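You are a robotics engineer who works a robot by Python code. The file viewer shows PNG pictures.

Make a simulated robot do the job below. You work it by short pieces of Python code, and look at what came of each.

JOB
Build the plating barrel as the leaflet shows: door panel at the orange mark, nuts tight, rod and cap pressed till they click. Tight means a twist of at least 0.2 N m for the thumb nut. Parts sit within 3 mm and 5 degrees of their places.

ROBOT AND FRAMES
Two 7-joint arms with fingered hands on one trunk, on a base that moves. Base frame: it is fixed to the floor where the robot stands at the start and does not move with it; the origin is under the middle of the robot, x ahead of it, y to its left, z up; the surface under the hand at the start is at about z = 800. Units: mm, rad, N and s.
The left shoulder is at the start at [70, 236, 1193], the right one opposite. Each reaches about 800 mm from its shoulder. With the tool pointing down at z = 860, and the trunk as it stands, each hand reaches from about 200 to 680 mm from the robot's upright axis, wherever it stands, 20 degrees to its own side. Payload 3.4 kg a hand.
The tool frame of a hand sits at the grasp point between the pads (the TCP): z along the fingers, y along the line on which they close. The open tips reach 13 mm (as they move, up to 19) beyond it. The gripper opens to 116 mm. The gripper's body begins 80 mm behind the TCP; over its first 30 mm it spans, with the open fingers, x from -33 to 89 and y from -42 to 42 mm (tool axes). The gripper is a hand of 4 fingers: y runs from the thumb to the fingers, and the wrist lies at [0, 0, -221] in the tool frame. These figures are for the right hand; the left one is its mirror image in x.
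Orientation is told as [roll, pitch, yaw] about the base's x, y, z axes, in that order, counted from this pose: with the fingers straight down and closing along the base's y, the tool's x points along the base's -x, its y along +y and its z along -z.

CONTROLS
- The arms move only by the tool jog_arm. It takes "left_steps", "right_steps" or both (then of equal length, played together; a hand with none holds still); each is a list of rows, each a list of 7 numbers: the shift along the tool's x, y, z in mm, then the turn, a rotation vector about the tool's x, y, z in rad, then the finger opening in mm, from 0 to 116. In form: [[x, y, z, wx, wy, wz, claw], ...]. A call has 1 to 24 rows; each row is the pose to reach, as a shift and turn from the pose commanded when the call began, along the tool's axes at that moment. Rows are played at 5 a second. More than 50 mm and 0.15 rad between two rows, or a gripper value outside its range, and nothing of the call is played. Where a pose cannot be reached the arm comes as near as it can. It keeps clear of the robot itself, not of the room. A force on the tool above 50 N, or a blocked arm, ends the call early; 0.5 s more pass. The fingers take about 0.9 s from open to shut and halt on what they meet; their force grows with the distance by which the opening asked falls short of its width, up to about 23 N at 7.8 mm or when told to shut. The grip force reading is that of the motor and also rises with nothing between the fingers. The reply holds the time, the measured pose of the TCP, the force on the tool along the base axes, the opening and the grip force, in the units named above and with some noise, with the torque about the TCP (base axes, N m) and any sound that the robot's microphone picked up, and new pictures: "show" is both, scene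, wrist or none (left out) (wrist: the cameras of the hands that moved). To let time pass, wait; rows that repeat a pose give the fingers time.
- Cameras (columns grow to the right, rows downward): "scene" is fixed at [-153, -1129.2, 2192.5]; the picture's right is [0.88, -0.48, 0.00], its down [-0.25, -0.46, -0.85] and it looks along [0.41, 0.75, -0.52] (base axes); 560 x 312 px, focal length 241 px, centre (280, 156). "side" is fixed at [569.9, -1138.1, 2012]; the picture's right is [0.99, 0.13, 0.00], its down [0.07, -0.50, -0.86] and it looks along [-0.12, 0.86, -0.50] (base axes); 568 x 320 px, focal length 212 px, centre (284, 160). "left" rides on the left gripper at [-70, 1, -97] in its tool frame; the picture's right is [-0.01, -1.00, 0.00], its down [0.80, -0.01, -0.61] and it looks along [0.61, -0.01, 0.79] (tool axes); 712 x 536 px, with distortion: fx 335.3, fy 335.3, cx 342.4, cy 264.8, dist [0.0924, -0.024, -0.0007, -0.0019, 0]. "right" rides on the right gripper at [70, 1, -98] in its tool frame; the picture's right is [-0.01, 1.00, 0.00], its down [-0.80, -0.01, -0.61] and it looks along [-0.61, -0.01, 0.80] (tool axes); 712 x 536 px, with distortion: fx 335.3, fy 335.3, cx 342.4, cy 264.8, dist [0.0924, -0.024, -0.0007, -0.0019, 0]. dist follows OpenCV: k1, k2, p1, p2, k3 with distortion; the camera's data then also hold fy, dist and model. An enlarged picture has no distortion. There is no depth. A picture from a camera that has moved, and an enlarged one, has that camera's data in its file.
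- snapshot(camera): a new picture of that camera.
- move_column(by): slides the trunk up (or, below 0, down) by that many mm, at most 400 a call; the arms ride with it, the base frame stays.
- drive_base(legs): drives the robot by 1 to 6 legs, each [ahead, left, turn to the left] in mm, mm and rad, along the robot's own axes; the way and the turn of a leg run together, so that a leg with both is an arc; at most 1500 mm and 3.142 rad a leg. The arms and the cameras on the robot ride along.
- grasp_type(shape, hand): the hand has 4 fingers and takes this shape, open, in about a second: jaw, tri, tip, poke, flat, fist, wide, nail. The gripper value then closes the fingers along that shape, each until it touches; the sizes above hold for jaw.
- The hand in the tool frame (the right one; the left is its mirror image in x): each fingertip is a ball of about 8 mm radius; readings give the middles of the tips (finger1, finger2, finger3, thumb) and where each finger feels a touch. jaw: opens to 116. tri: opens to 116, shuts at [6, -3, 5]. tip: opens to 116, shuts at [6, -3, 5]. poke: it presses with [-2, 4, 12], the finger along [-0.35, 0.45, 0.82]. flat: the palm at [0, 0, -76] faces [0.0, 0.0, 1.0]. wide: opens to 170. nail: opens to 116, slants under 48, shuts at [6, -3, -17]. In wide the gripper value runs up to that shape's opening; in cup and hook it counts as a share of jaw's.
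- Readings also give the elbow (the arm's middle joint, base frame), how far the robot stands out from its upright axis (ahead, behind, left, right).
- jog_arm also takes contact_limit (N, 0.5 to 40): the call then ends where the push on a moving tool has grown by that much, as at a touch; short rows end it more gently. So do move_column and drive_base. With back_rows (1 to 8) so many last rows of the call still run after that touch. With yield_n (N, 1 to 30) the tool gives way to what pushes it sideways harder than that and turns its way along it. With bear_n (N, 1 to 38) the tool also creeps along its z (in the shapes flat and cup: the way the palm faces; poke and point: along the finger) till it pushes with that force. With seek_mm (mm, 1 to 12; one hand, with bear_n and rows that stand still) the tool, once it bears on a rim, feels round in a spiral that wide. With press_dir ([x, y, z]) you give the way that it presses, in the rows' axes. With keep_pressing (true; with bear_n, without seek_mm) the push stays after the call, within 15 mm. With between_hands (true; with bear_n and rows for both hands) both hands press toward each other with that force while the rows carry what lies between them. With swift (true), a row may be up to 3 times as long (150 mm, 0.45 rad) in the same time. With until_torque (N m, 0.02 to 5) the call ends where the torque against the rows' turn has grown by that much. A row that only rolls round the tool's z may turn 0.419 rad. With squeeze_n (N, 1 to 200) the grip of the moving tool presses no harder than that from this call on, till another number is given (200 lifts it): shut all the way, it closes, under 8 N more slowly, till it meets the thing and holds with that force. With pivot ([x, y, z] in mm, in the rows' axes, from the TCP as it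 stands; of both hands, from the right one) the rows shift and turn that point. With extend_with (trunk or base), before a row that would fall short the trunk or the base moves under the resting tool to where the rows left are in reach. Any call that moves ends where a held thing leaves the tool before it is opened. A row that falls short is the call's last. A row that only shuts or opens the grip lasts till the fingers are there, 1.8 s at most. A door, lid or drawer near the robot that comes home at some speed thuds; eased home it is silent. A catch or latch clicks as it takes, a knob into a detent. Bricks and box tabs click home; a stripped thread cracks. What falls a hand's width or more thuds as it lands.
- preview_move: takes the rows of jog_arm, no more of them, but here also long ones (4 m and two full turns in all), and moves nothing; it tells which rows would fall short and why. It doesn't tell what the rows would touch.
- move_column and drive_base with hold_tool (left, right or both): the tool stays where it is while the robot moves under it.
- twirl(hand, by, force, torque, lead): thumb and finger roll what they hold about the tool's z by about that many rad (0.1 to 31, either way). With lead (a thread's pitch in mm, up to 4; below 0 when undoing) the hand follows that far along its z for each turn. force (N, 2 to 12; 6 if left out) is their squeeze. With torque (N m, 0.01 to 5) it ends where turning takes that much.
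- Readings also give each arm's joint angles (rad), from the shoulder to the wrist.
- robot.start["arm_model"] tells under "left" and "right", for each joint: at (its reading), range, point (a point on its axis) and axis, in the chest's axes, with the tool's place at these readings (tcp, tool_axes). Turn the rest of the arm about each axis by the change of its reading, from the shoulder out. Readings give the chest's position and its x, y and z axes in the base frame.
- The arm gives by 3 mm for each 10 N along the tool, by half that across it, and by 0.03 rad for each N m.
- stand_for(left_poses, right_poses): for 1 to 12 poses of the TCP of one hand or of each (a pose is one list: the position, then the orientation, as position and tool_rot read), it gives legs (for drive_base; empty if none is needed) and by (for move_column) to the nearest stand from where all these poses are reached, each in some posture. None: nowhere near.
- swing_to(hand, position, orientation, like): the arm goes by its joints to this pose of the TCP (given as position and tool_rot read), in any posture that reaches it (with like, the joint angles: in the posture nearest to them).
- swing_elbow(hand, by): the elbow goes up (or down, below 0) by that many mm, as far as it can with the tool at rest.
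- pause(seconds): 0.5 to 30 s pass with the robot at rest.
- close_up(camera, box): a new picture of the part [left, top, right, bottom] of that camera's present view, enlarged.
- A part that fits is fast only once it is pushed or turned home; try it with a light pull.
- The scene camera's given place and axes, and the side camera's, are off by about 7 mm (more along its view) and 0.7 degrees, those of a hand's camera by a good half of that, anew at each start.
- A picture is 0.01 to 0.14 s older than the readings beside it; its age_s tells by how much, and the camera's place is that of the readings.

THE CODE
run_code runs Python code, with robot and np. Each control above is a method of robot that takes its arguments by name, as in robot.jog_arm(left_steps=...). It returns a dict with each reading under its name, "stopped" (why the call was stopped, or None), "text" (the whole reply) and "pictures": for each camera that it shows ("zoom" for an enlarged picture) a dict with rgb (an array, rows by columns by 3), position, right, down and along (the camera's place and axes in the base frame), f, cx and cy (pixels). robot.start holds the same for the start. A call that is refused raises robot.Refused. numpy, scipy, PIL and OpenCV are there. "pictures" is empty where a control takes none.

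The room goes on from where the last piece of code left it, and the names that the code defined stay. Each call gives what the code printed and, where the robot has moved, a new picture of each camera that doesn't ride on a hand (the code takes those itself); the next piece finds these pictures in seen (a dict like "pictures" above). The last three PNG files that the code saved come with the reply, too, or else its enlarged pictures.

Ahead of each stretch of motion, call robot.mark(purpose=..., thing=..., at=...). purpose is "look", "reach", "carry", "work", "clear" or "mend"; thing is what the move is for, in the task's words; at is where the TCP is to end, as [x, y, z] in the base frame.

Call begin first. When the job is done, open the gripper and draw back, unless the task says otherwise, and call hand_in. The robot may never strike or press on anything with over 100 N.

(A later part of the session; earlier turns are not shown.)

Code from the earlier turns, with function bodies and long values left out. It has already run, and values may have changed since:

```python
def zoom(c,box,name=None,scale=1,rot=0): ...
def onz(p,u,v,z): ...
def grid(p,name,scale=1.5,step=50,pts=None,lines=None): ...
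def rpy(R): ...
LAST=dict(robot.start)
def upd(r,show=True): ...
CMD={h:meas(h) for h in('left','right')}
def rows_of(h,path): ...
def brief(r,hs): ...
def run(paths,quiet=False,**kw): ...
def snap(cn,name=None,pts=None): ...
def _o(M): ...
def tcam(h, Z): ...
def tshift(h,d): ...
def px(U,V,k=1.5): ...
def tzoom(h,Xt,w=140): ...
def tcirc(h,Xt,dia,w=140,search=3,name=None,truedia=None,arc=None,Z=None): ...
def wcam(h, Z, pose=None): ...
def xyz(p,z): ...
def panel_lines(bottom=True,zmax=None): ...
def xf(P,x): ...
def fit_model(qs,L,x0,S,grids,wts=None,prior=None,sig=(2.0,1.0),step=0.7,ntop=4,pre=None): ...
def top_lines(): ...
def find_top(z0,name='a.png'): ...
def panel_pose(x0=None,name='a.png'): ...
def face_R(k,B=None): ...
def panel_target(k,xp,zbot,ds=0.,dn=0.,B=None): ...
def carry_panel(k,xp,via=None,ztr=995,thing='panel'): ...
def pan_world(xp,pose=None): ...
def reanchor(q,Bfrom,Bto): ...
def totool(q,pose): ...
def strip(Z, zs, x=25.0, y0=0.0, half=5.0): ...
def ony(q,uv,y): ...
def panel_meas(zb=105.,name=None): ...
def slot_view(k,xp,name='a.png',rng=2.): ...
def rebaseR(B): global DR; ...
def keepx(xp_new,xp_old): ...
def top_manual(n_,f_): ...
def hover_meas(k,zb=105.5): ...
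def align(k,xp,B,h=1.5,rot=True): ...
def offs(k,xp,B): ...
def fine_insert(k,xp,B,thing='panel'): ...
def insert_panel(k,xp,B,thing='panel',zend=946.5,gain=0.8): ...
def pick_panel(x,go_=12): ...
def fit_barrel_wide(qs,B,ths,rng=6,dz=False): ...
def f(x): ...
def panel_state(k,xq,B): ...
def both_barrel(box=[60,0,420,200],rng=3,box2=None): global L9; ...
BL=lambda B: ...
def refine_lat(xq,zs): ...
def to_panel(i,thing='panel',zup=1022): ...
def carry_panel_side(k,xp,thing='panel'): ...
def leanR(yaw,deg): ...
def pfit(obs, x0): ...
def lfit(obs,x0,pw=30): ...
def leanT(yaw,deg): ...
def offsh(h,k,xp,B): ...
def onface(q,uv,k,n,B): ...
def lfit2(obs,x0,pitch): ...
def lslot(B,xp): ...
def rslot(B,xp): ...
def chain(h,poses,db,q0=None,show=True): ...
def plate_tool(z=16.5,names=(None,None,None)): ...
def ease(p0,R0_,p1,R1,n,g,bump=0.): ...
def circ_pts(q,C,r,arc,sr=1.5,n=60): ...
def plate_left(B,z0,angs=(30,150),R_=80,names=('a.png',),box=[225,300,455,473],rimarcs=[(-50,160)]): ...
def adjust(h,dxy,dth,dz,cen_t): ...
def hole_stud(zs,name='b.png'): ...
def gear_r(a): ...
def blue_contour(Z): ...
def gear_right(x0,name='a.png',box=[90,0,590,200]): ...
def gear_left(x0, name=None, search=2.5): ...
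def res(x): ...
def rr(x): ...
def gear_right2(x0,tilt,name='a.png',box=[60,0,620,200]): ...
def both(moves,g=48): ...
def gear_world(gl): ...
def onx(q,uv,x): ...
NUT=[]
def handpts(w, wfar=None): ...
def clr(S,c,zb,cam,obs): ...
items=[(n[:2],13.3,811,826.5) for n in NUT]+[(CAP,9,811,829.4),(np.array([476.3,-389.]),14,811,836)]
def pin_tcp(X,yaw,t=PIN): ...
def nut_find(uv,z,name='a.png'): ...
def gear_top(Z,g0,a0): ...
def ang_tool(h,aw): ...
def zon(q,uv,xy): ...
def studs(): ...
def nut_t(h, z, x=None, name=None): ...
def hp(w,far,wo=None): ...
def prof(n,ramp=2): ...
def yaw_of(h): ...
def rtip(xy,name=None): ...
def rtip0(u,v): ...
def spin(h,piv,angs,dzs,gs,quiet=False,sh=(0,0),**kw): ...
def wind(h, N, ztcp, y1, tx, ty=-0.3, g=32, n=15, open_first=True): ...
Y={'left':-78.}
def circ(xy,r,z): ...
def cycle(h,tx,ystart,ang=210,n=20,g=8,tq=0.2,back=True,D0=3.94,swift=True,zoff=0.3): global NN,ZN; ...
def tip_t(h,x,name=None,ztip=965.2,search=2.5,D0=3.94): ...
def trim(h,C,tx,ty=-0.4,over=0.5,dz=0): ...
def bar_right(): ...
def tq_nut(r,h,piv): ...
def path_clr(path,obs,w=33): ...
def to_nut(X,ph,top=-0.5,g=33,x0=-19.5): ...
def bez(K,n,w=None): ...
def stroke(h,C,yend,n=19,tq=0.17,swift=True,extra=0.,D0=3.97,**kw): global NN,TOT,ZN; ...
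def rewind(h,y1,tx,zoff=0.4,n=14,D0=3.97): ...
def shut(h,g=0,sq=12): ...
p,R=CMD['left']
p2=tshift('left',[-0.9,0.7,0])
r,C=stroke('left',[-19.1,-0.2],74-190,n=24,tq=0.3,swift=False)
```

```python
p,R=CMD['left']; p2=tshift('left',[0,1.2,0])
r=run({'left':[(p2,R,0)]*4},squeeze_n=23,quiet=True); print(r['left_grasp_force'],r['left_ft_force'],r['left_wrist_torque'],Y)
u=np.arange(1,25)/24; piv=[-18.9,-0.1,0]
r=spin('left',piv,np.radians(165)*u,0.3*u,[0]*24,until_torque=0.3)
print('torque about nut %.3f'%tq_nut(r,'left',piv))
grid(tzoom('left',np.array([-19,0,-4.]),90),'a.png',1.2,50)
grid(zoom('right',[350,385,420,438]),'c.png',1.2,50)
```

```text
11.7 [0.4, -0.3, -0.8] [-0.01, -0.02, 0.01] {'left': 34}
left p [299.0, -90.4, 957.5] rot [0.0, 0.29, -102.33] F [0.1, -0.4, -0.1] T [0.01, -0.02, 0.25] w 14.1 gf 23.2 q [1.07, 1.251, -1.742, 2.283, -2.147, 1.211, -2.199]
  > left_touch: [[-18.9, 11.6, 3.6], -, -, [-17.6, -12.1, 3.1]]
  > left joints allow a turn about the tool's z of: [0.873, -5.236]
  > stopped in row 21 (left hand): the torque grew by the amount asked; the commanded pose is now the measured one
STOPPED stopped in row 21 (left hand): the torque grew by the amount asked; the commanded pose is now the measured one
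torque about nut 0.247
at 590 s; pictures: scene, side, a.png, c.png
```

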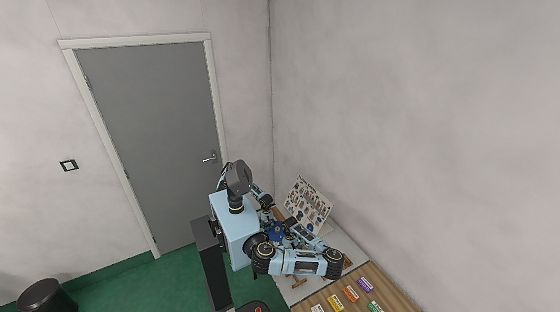

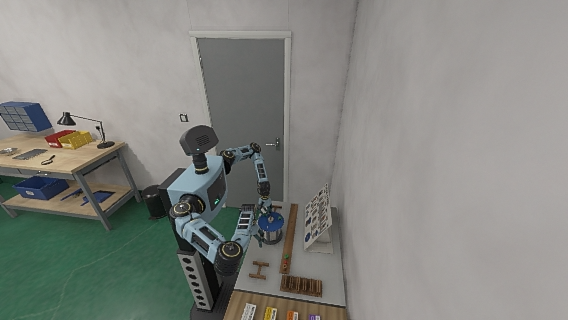

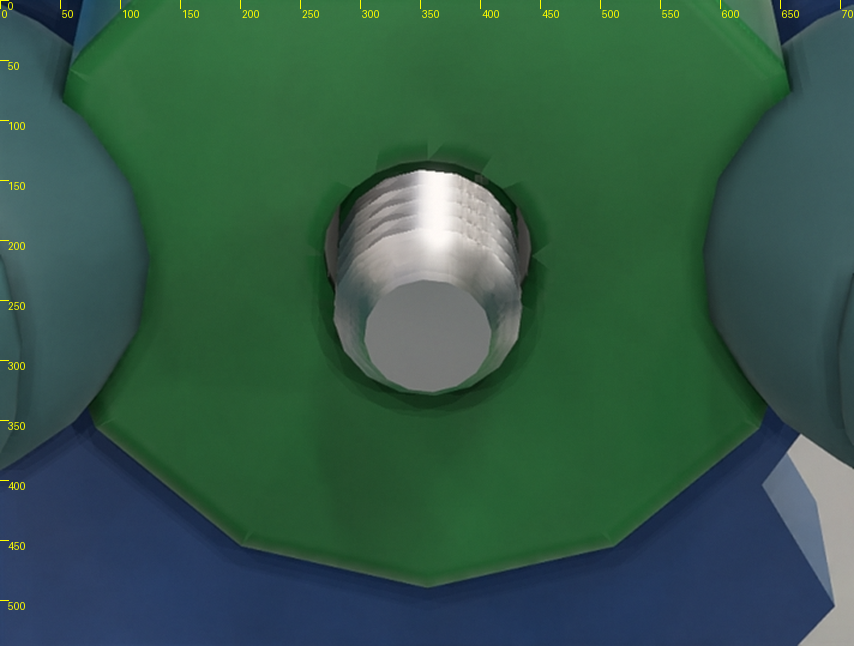

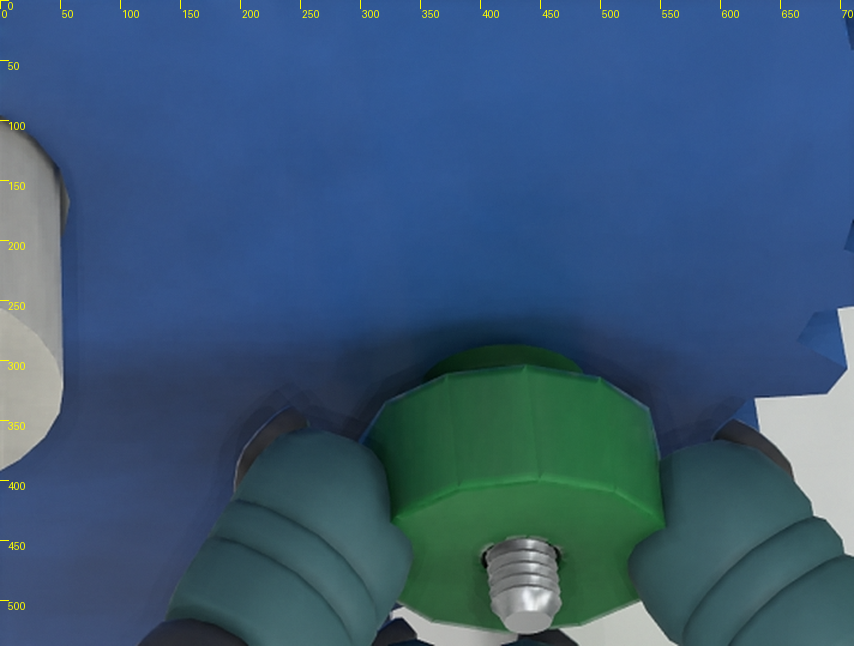

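```python
u=np.array([.33,.66,1,1]); piv=[-19.2,-0.1,0]
r=spin('left',piv,np.radians(12)*u,0*u,[0]*4,until_torque=0.15)
print('torque about nut %.3f'%tq_nut(r,'left',piv))
grid(tzoom('left',np.array([-19,0,-4.]),90),'b.png',1.0,50)
hb=bar_right()
Z3=wcam('right',zoom('right',[295,335,365,388])); grid(Z3,'c.png',1.2,50)
```

```text
left p [303.1, -91.2, 959.4] rot [-0.11, 0.29, -114.19] F [1.9, 1.2, 1.8] T [-0.01, -0.04, 0.38] w 14.3 gf 23.1 q [1.084, 1.239, -1.749, 2.267, -2.135, 1.21, -2.412]
  > left_touch: [[-20.0, 12.5, 4.6], -, -, [-19.7, -11.4, 3.0]]
  > left joints allow a turn about the tool's z of: [0.524, -5.411]
torque about nut 0.356
hub [ 346.91 -144.07  961.6 ] 36.23 0.05
at 591 s; pictures: scene, side, b.png, a.png, c.png
```

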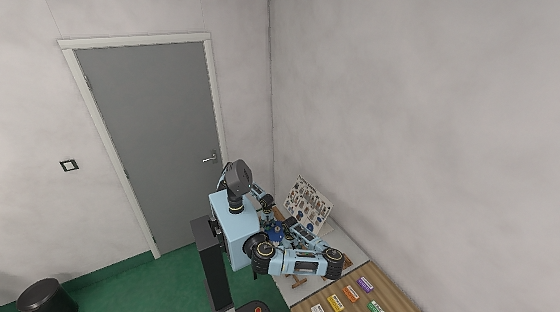

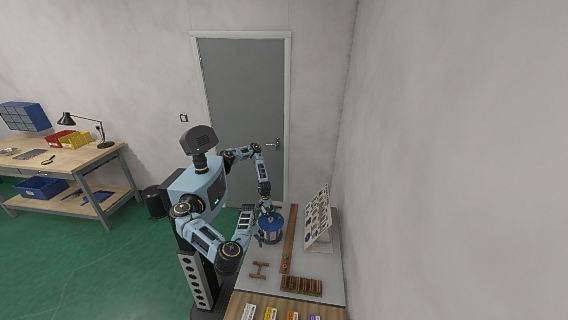

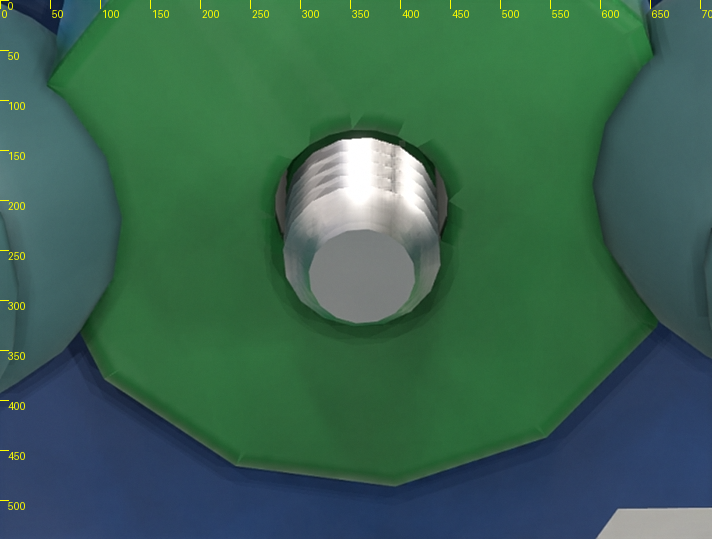

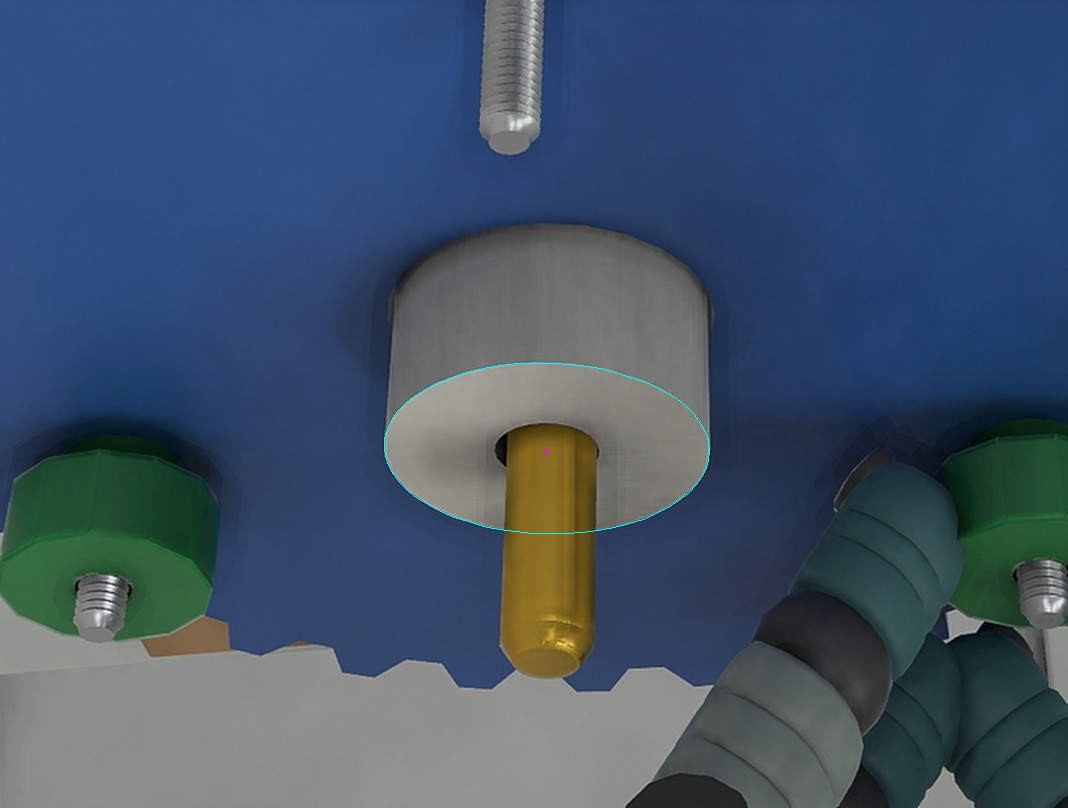

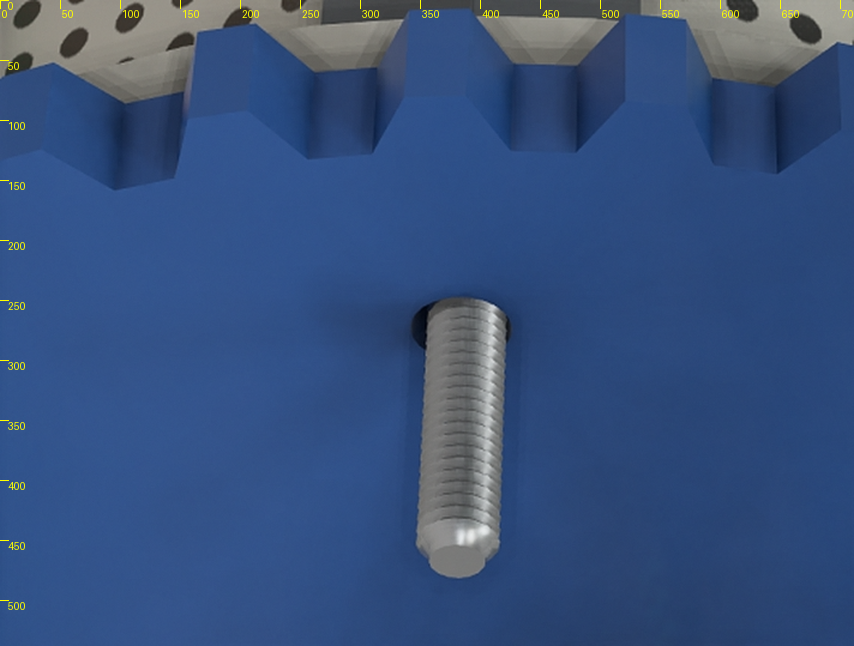

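```python
S3=onz(Z3,458/1.2,561/1.2,965.2)[:2]-[1.3,3.0]; BC=hb-[1.3,3.0]; d=S3-BC; TH=np.degrees(np.arctan2(d[1],d[0]))+90; STUD=studs(); print(BC,TH,STUD,np.linalg.norm(d))
barN=[(BC,92,800,822),(BC,78,800,936),(BC,90.5,930,945),(BC,18,940,961.6),(BC,4.65,940,984.4)]+[(s,13,945,960) for s in STUD]+[(s,3,945,965.2) for s in STUD]
p,R=CMD['left']; t=np.array([-19.0,-0.3,0]); W=p+R@t; N3=NUT[2]+[0.4,1.5,0]
K=[[0,*W,-114],[1.5,W[0],W[1],975,-114],[3,W[0]+8,W[1]-6,1008,-108],[5,350,-160,1016,-96],[7,410,-225,1012,-84],[9,462,-285,975,-72],[10.5,N3[0]+2,N3[1]+1,918,-63],[13,N3[0]+1,N3[1],N3[2]+35,-60]]
path=[(p,R,33)]+[(*pin_tcp(k[:3],k[3],t),33) for k in bez(K,13)]
m=path_clr(path,barN[:2]+barN[3:]+items[2:]); print(m,path_clr(path,barN[2:3])); assert m.min()>=2
print(robot.preview_move(left_steps=rows_of('left',path))['text'].split('\n')[0])
robot.mark(purpose='reach',thing='thumb nut 3',at=pin_tcp(N3,-60,t)[0].round().tolist())
r=run({'left':path})
p,R=CMD['left']; X,ph,fl=nut_find(R.T@(N3-p),(R.T@(N3-p))[2],'a.png'); print(p+R@X)
L=snap('left'); grid(L,'b.png',1.2,50)
```

```text
[ 345.61 -147.07] -8.423546596526421 [array([ 404.66, -123.72]), array([ 295.87, -107.61]), array([ 336.31, -209.89])] 63.91017382106307
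[ 2.  4. 16. 25. 17. 24. 19. 48. 54. 60. 75. 65. 41. 24.] [-0. 10. 29. 50. 56. 58. 57. 54. 42. 44. 60. 64. 55. 45.]
every row is in reach
left p [467.8, -293.4, 861.9] rot [-0.11, 0.0, -60.22] F [-0.9, -0.6, 0.6] T [0.0, -0.01, -0.01] w 31.8 gf 0.0 q [1.005, 0.19, -1.634, 1.086, -2.012, 1.178, -1.618]
  > left joints allow a turn about the tool's z of: [1.396, -4.887]
nut [-19.18  -0.85  35.  ] hole 6.68 flats 24.89 flat normal at -15.0
[ 477.98 -309.16  826.5 ]
at 595 s; pictures: scene, side, a.png, b.png
```

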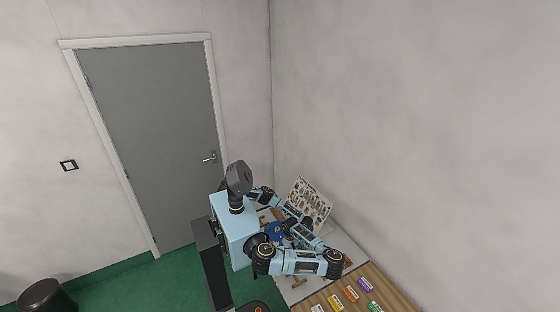

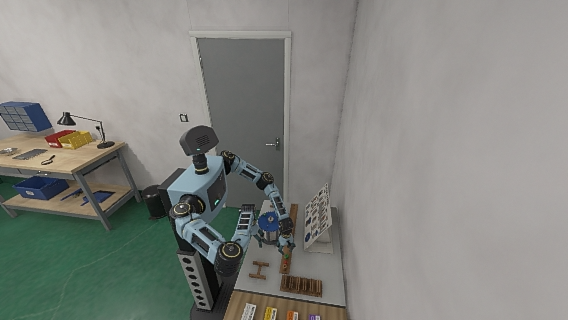

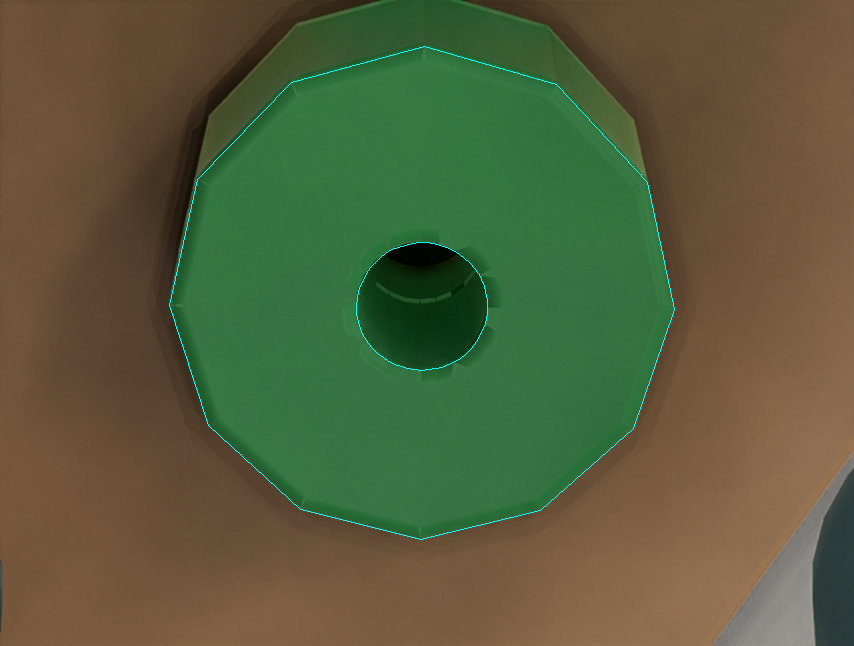

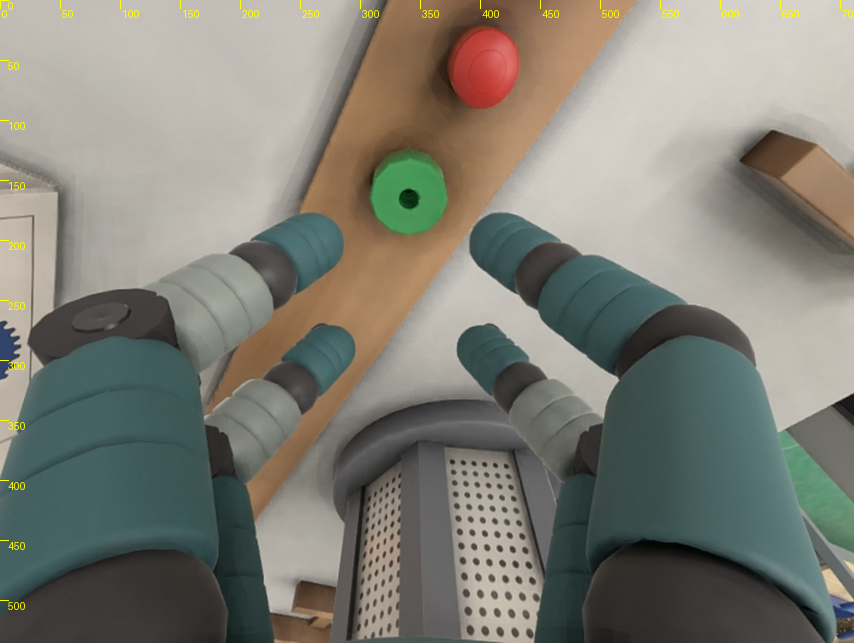

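```python
r=to_nut(X,ph,top=0.3,x0=-19.0)
X,ph,fl=nut_find(np.array([-19,0,-0.3]),-0.3,'a.png'); print(r['left_fingertips'])
```

```text
left p [463.4, -294.3, 828.3] rot [-0.11, -0.17, -45.55] F [-0.2, 0.0, 0.1] T [0.01, -0.02, 0.04] w 31.8 gf 0.0 q [0.935, 0.131, -1.627, 0.955, -2.046, 1.11, -1.408]
  > left joints allow a turn about the tool's z of: [1.571, -4.712]
nut [-20.75  -0.44  -0.3 ] hole 6.58 flats 24.47 flat normal at 0.0
[[-19.1, 23.3, 5.8], [19.0, 24.3, 5.5], [19.2, -23.9, 5.0], [-19.1, -23.5, 5.2]]
at 597 s; pictures: scene, side, a.png
```

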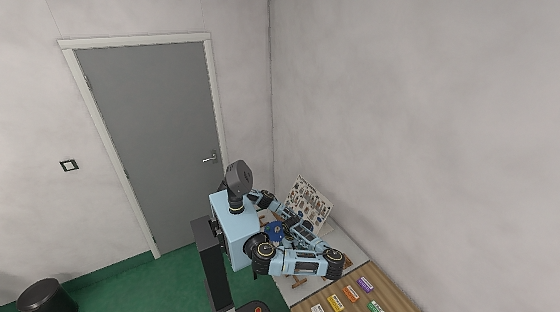

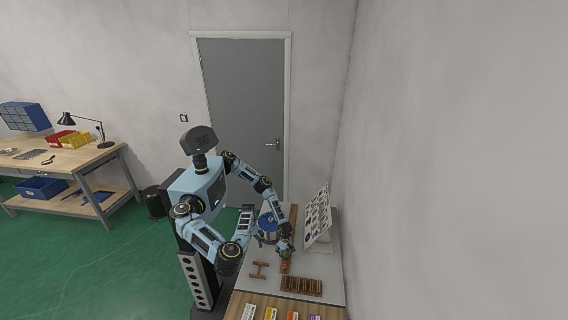

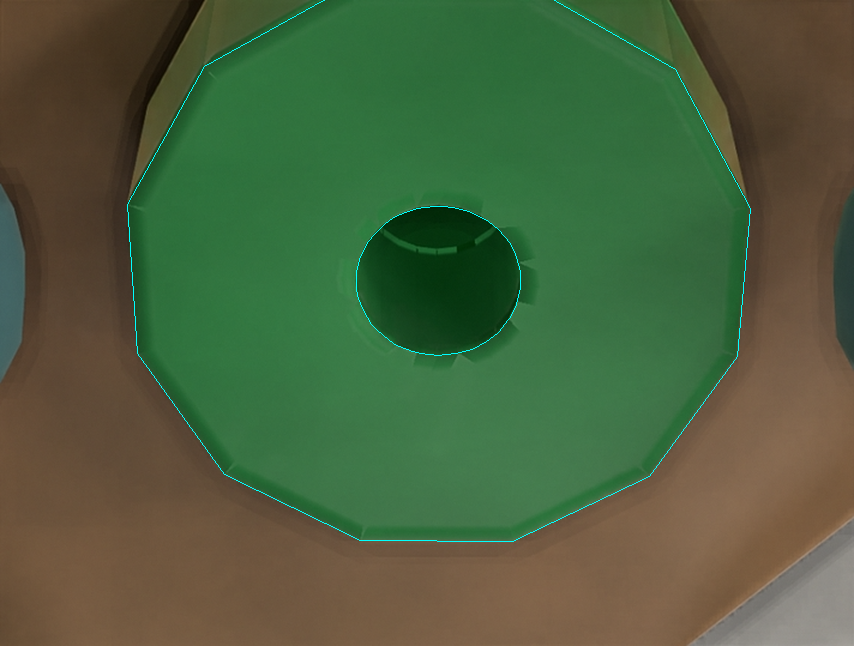

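```python
p,R=CMD['left']; p2=p+[0,0,-2.6]
r=run({'left':[(p2,R,32),(p2,R,28),(p2,R,0),(p2,R,0),(p2,R,0)]},squeeze_n=9); print(r['left_fingertips'])
hn=tcirc('left',np.array([-19.3,-0.3,0]),6.75,w=110,search=2,name='a.png'); print(hn)
```

```text
left p [463.9, -295.0, 826.0] rot [-0.11, -0.17, -45.55] F [0.2, 0.3, -0.3] T [-0.02, 0.01, -0.03] w 15.7 gf 3.7 q [0.932, 0.12, -1.628, 0.937, -2.044, 1.103, -1.415]
  > left_mean force: [-0.15, -0.22, 0.21]
  > right_mean force: [0.02, 0.04, 0.11]
  > left joints allow a turn about the tool's z of: [1.571, -4.712]
[[-19.5, 20.2, 4.7], [19.1, 8.3, 4.5], [19.3, -6.7, 5.0], [-19.0, -21.3, 4.6]]
(array([-18.44,  -0.38,   0.  ]), array([-18.78,  -0.37,  -0.63]), np.float64(6.79), np.float64(0.0))
at 599 s; pictures: scene, side, a.png
```

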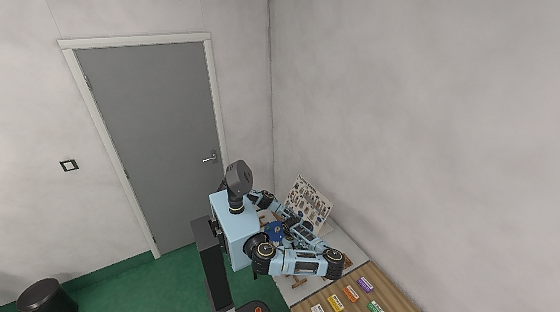

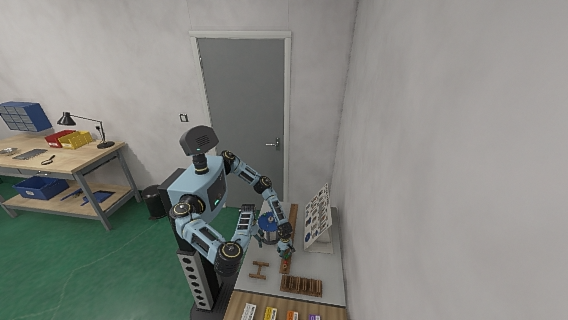

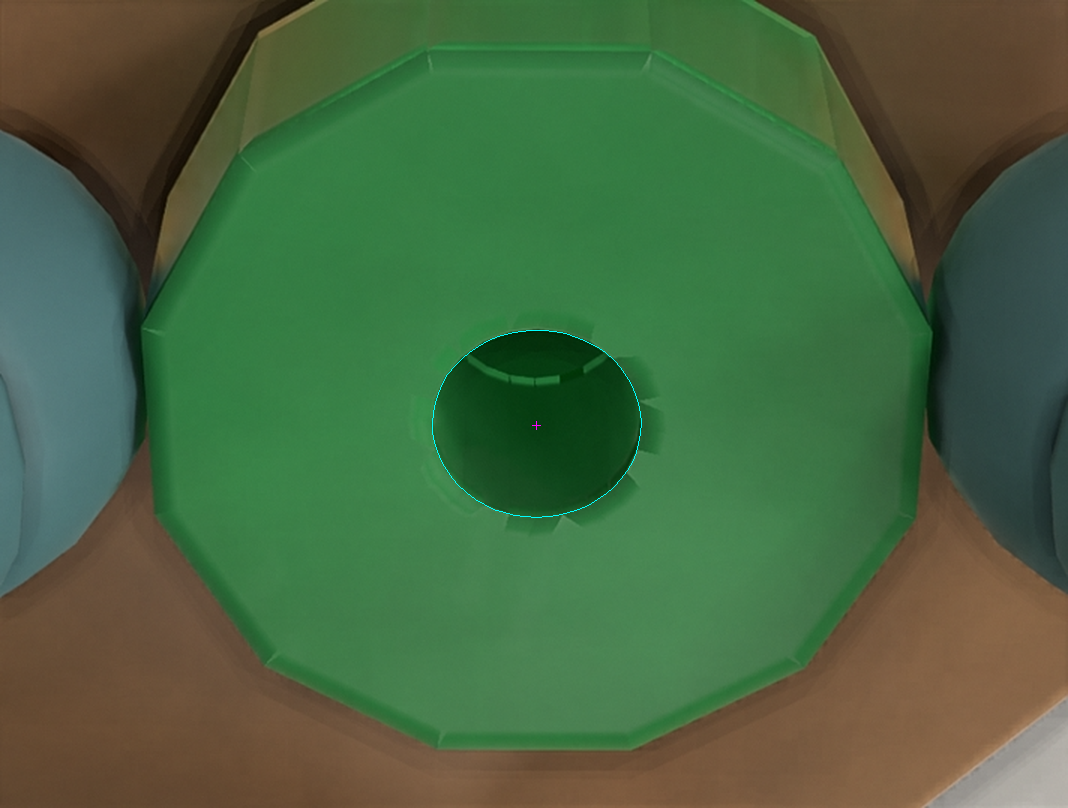

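```python
p,R=CMD['left']
r=run({'left':[(p,R,0)]*2},squeeze_n=9); print(r['left_fingertips'])
hn=tcirc('left',np.array([-19.3,-0.3,-0.6]),6.75,w=110,search=2,name='a.png'); print(hn)
NT=hn[0].copy(); W=p+R@NT
K=[[0,*W,0],[2,W[0],W[1],W[2]+14,0],[4,W[0]+1,W[1],880,0],[6,W[0]-3,W[1]+3,945,0],[9,450,-290,998,0],[14,395,-250,1006,0],[19,S3[0]+8,S3[1]-6,1002,0],[22,*S3,1001,0]]
B=bez(K,22); B[:,3]=np.interp(np.arange(1,23),[0,2,4,5,20,21,22],[-45,-45,-35,-24,170,179,183])
path=[(*pin_tcp(k[:3],k[3],NT),0) for k in B]
print(path_clr(path,barN+items[3:],25))
print(robot.preview_move(left_steps=rows_of('left',path))['text'].split('\n')[0])
chain('left',[(a,b) for a,b,c in path[1::2]]+[pin_tcp(xyz(S3,962),183,NT)],np.zeros(3));
```

```text
left p [463.9, -295.0, 825.9] rot [-0.11, -0.17, -45.55] F [0.5, 0.4, -0.3] T [0.01, 0.02, 0.01] w 12.8 gf 3.6 q [0.932, 0.12, -1.628, 0.937, -2.044, 1.103, -1.415]
  > left_mean force: [-0.16, -0.19, -0.33]
  > left_touch: [[-17.1, 11.6, 4.9], -, -, [-16.5, -14.6, 5.2]]
  > right_mean force: [0.03, -0.11, 0.25]
  > left joints allow a turn about the tool's z of: [1.571, -4.712]
[[-18.7, 18.2, 5.1], [19.2, 6.7, 4.9], [18.8, -5.3, 5.3], [-19.4, -18.5, 5.0]]
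(array([-17.94,  -0.95,  -0.6 ]), array([-18.05,  -0.94,  -0.81]), np.float64(6.77), np.float64(0.0))
[12. 14. 21. 41. 52. 51. 60. 68. 72. 66. 60. 55. 52. 50. 44. 38. 35. 31. 27. 26. 26. 27.]
left hand would fall short: row 18, 19, 20, 21, 22 (row 18: joint 7 at its end (1 is at the shoulder); short by 2.0 mm and 0.838 rad; another posture of the arm reaches the last pose; with extend_with the robot looks for a place from which the rows are in reach)
left [ 465. -296.  838.] yaw 315 err 0.0 0.000 margin 0.55 j2 [ 0.98  0.15 -1.67  1.01 -2.    1.12 -1.37] elbow [ 293.  -83. 1206.]
left [ 464. -298.  879.] yaw 325 err 0.0 0.000 margin 0.62 j2 [ 1.06  0.22 -1.68  1.18 -1.97  1.2  -1.11] elbow [ 303.  -64. 1226.]
left [ 456. -301.  944.] yaw 349 err 0.0 0.000 margin 0.69 j6 [ 1.18  0.3  -1.66  1.41 -1.92  1.31 -0.59] elbow [ 315.  -42. 1256.]
left [ 442. -300.  987.] yaw 15 err 0.0 0.000 margin 0.64 j6 [ 1.27  0.36 -1.67  1.57 -1.85  1.37 -0.06] elbow [ 320.  -25. 1281.]
left [ 426. -294. 1000.] yaw 41 err 0.0 0.000 margin 0.63 j6 [ 1.32  0.41 -1.7   1.68 -1.83  1.37  0.45] elbow [ 319.  -13. 1292.]
left [ 410. -282. 1004.] yaw 67 err 0.0 0.000 margin 0.64 j6 [ 1.34  0.47 -1.72  1.78 -1.83  1.37  0.94] elbow [ 315.    3. 1298.]
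left [ 395. -268. 1005.] yaw 92 err 0.0 0.000 margin 0.64 j6 [ 1.34  0.54 -1.74  1.87 -1.85  1.36  1.42] elbow [ 308.   20. 1300.]
left [ 379. -251. 1004.] yaw 118 err 0.0 0.000 margin 0.55 j4 [ 1.33  0.61 -1.74  1.96 -1.88  1.37  1.89] elbow [ 298.   39. 1299.]
left [ 364. -232. 1002.] yaw 144 err 0.0 0.000 margin 0.47 j4 [ 1.28  0.7  -1.71  2.05 -1.93  1.39  2.34] elbow [ 283.   58. 1291.]
left [ 358. -218. 1001.] yaw 170 err 0.0 0.000 margin 0.25 j7 [ 1.14  0.76 -1.58  2.09 -1.99  1.46  2.75] elbow [ 264.   73. 1271.]
left [ 354. -210. 1000.] yaw 183 err 0.0 0.000 margin 0.08 j7 [ 0.97  0.78 -1.41  2.11 -2.07  1.55  2.92] elbow [ 245.   78. 1245.]
left [ 354. -210.  961.] yaw 183 err 0.0 0.000 margin 0.15 j7 [ 0.79  0.75 -1.32  2.04 -2.21  1.55  2.85] elbow [ 227.   70. 1211.]
at 600 s; pictures: scene, side, a.png
```

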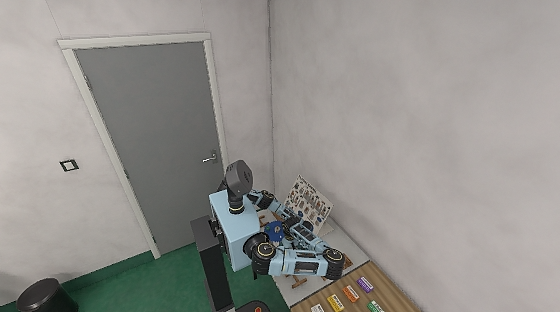

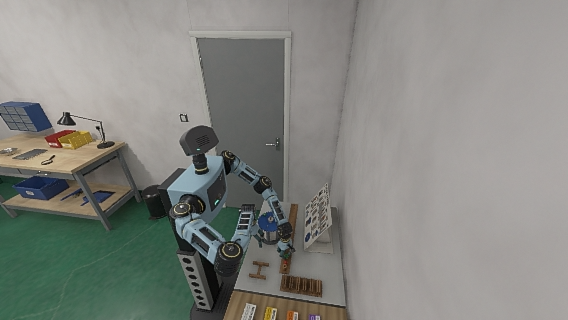

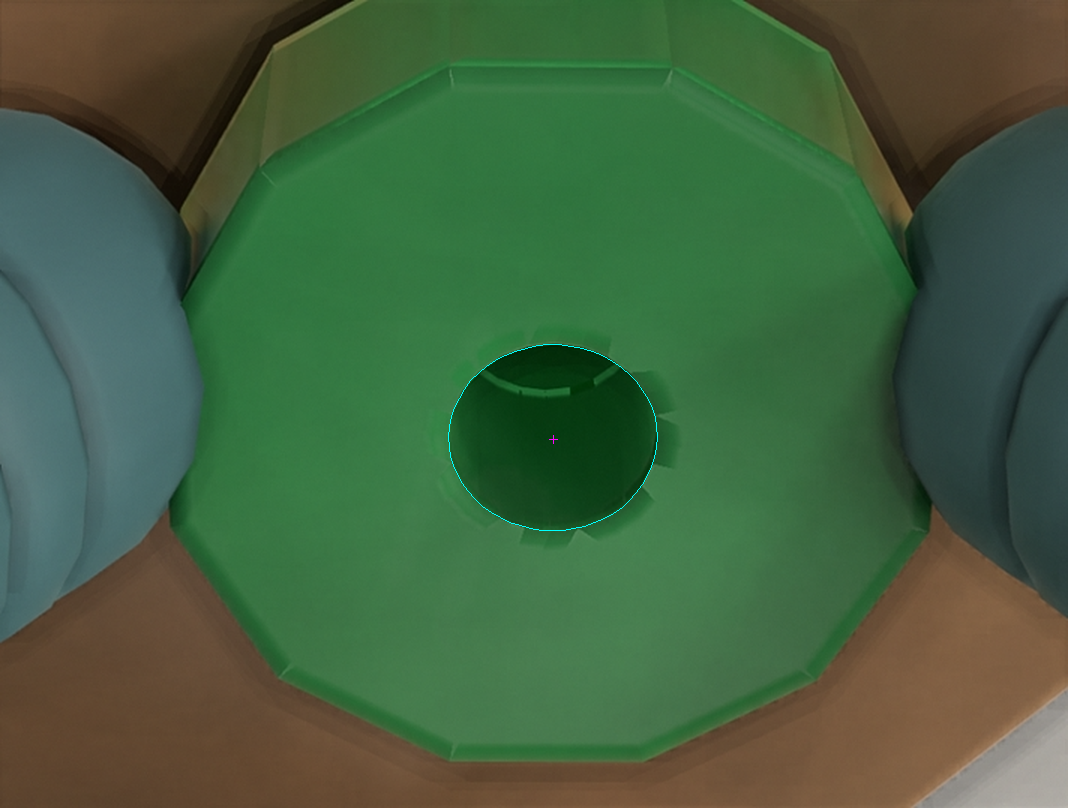

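```python
def yaw_rows(h,B,t,g):
    p,R=CMD[h]; y0=Y[h]; rows=[]
    for k in B:
        pp,RR=pin_tcp(k[:3],k[3],t); rows.append([*(R.T@(pp-p)),0,0,-np.radians(k[3]-y0),g])
    return [[float(v) for v in a] for a in rows],(pp,RR)
Y['left']=yaw_of('left'); print(Y,np.degrees(rpy(CMD['left'][1])))
B[:,3]=np.interp(np.arange(1,23),[0,2,4,5,20,21,22],[-45,-45,-35,-24,166,175,179])
rows,end=yaw_rows('left',np.r_[B,[[*S3,962,179]]],NT,0); tx=robot.preview_move(left_steps=rows)['text'].split('\n')[0]; print(tx); assert 'every row' in tx
rows,end=yaw_rows('left',B,NT,0)
robot.mark(purpose='carry',thing='thumb nut 3',at=pin_tcp(xyz(S3,964),179,NT)[0].round().tolist())
r=robot.jog_arm(left_steps=rows,swift=True); upd(r,False); brief(r,['left']); CMD['left']=end; Y['left']=179
L=snap('left'); grid(L,'b.png',1.2,50)
Z=tzoom('left',np.array([-19.3,-0.6,18]),150); grid(Z,'a.png',1.5,50)
Z3=wcam('right',zoom('right',[290,355,370,415])); grid(Z3,'c.png',1.2,50)
```

```text
{'left': np.float64(-45.0)} [  0.   0. -45.]
every row is in reach
left p [352.6, -211.9, 1002.1] rot [0.0, 0.0, 178.42] F [0.1, 0.4, 0.0] T [0.01, 0.02, -0.02] w 13.4 gf 4.0 q [0.559, 0.651, -0.981, 2.103, -2.304, 1.799, 2.667]
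  > left_touch: [[-15.7, 11.9, 5.3], -, -, [-16.0, -12.0, 4.2]]
  > left joints allow a turn about the tool's z of: [5.934, -0.524]
at 606 s; pictures: scene, side, b.png, a.png, c.png
```

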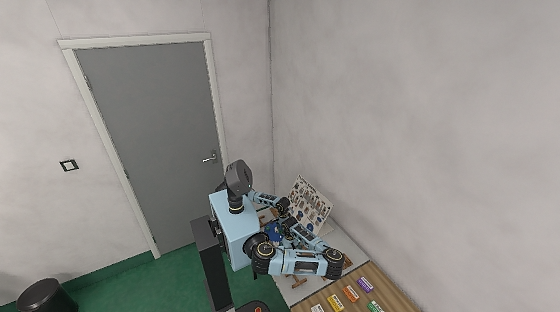

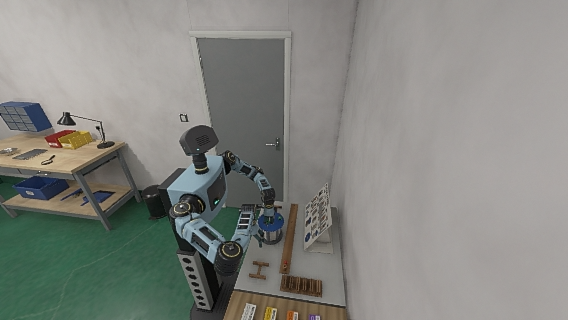

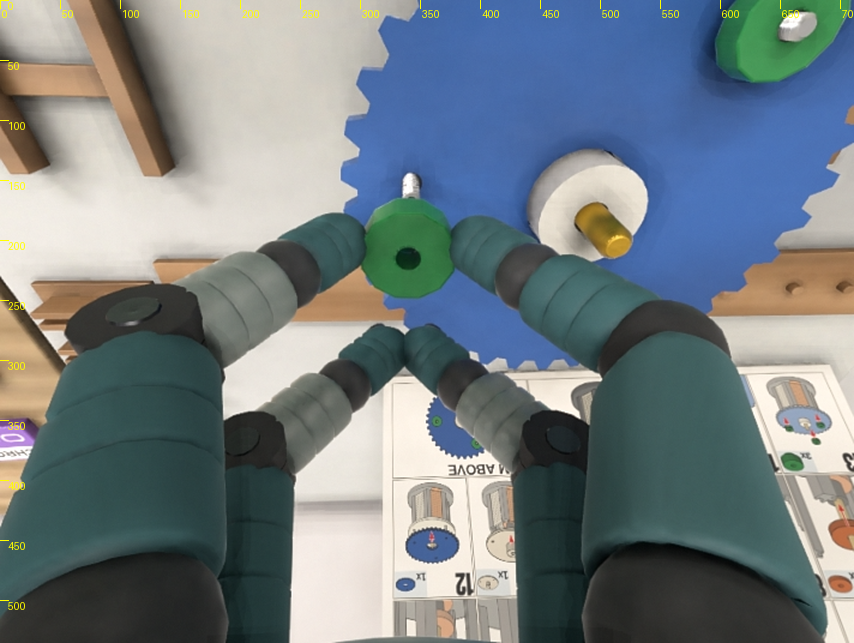

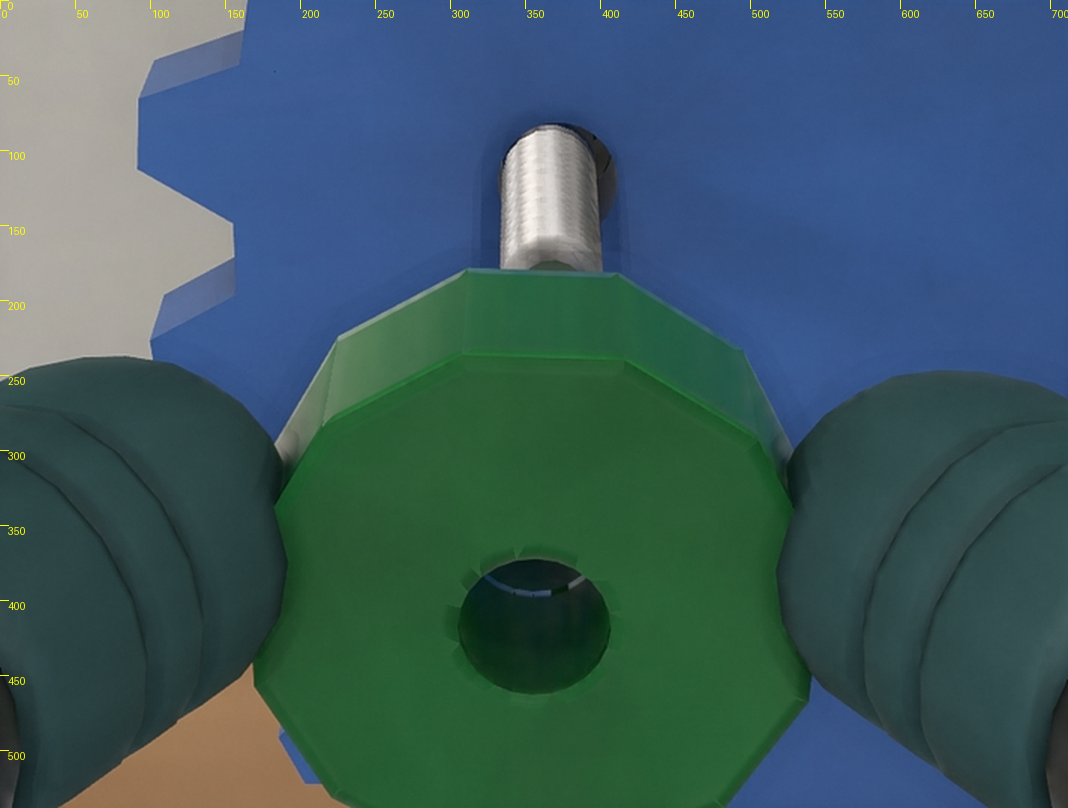

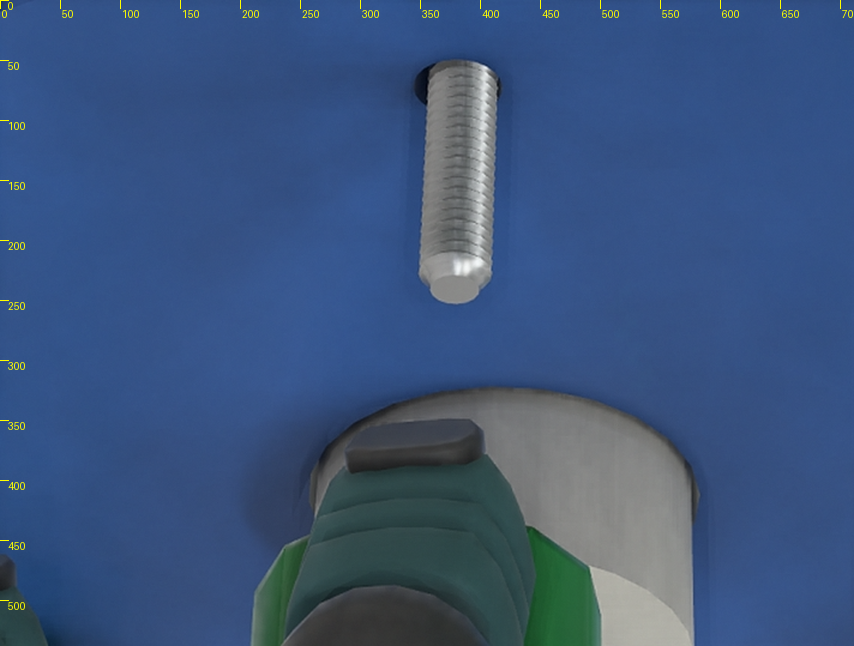

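```python
p,R=CMD['left']; q=tcam('left',L); zh=0.5*(p[2]+LAST['left_position'][2])-961.6
hub=tcirc('left',onz(q,*px(596,213,1.2),zh),36,w=140,search=3,name='b.png',arc=(100,330)); print('hub',hub,zh)
hn=tcirc('left',onz(Z,*px(535,626),-0.7),6.75,search=1,Z=Z); print('nut hole',hn)
zs=0.5*(hub[1][2]+zh)-0.1-3.6
print('tip edge',onz(Z,*px(551,261),zs),'edges',onz(Z,*px(500,255),zs+3),onz(Z,*px(601,255),zs+3))
print('hole',[onz(Z,*px(*uv),zs+20.3) for uv in ((498,180),(618,180),(556,123))])
```

```text
hub (array([-10.58, -64.87,  39.65]), array([-10.  , -65.51,  40.98]), np.float64(35.65), np.float64(0.05)) 39.64999999999998
nut hole (array([-16.71,  -0.54,  -0.7 ]), array([-16.82,  -0.54,  -0.91]), np.float64(6.76), np.float64(0.0))
tip edge [-19.44  -1.64  36.61] edges [-18.65   1.24  39.61] [-18.69  -4.55  39.61]
hole [array([-17.08,   1.49,  56.91]), array([-17.14,  -6.13,  56.91]), array([-20.69,  -2.14,  56.91])]
at 606 s; pictures: b.png
```

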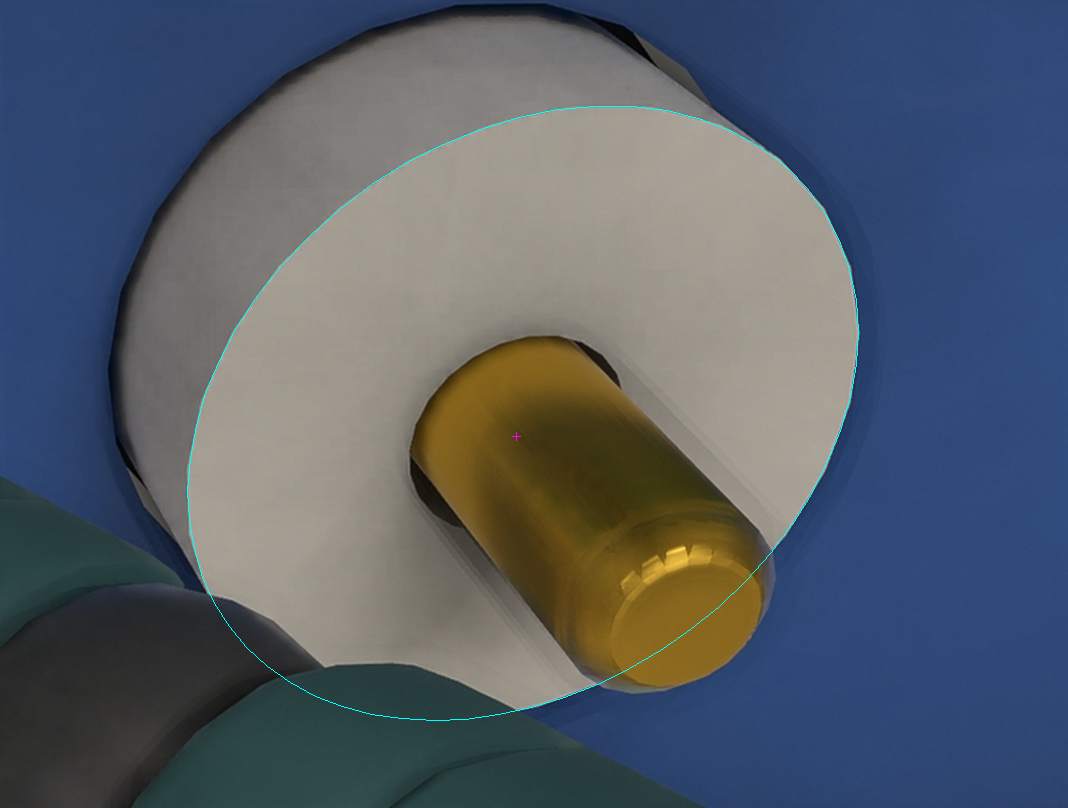

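```python
p,R=CMD['left']; d=np.array([-0.6,-1.1,0]); z0=p[2]
path=[(p+R@(d*min(1,s/10)+[0,0,s]),R,0) for s in (6,12,17,21,25,29,33,36.5,38.5,39.8)]
r=run({'left':path},contact_limit=3)
print(z0-CMD['left'][0][2])
Z=tzoom('left',np.array([-17.3,-0.3,-1.5]),110); grid(Z,'a.png',1.2,50)
grid(zoom('right',[295,335,365,388]),'b.png',1.2,50)
```

```text
left p [352.2, -211.0, 963.1] rot [0.0, 0.0, 178.42] F [-0.2, 0.2, 1.9] T [0.06, 0.03, 0.0] w 13.8 gf 5.9 q [0.511, 0.651, -1.026, 2.03, -2.372, 1.698, 2.632]
  > left_touch: [[-16.4, 11.9, 3.4], -, -, [-16.7, -12.8, 4.5]]
  > left joints allow a turn about the tool's z of: [5.934, -0.698]
39.799999999999955
at 608 s; pictures: scene, side, a.png, b.png
```

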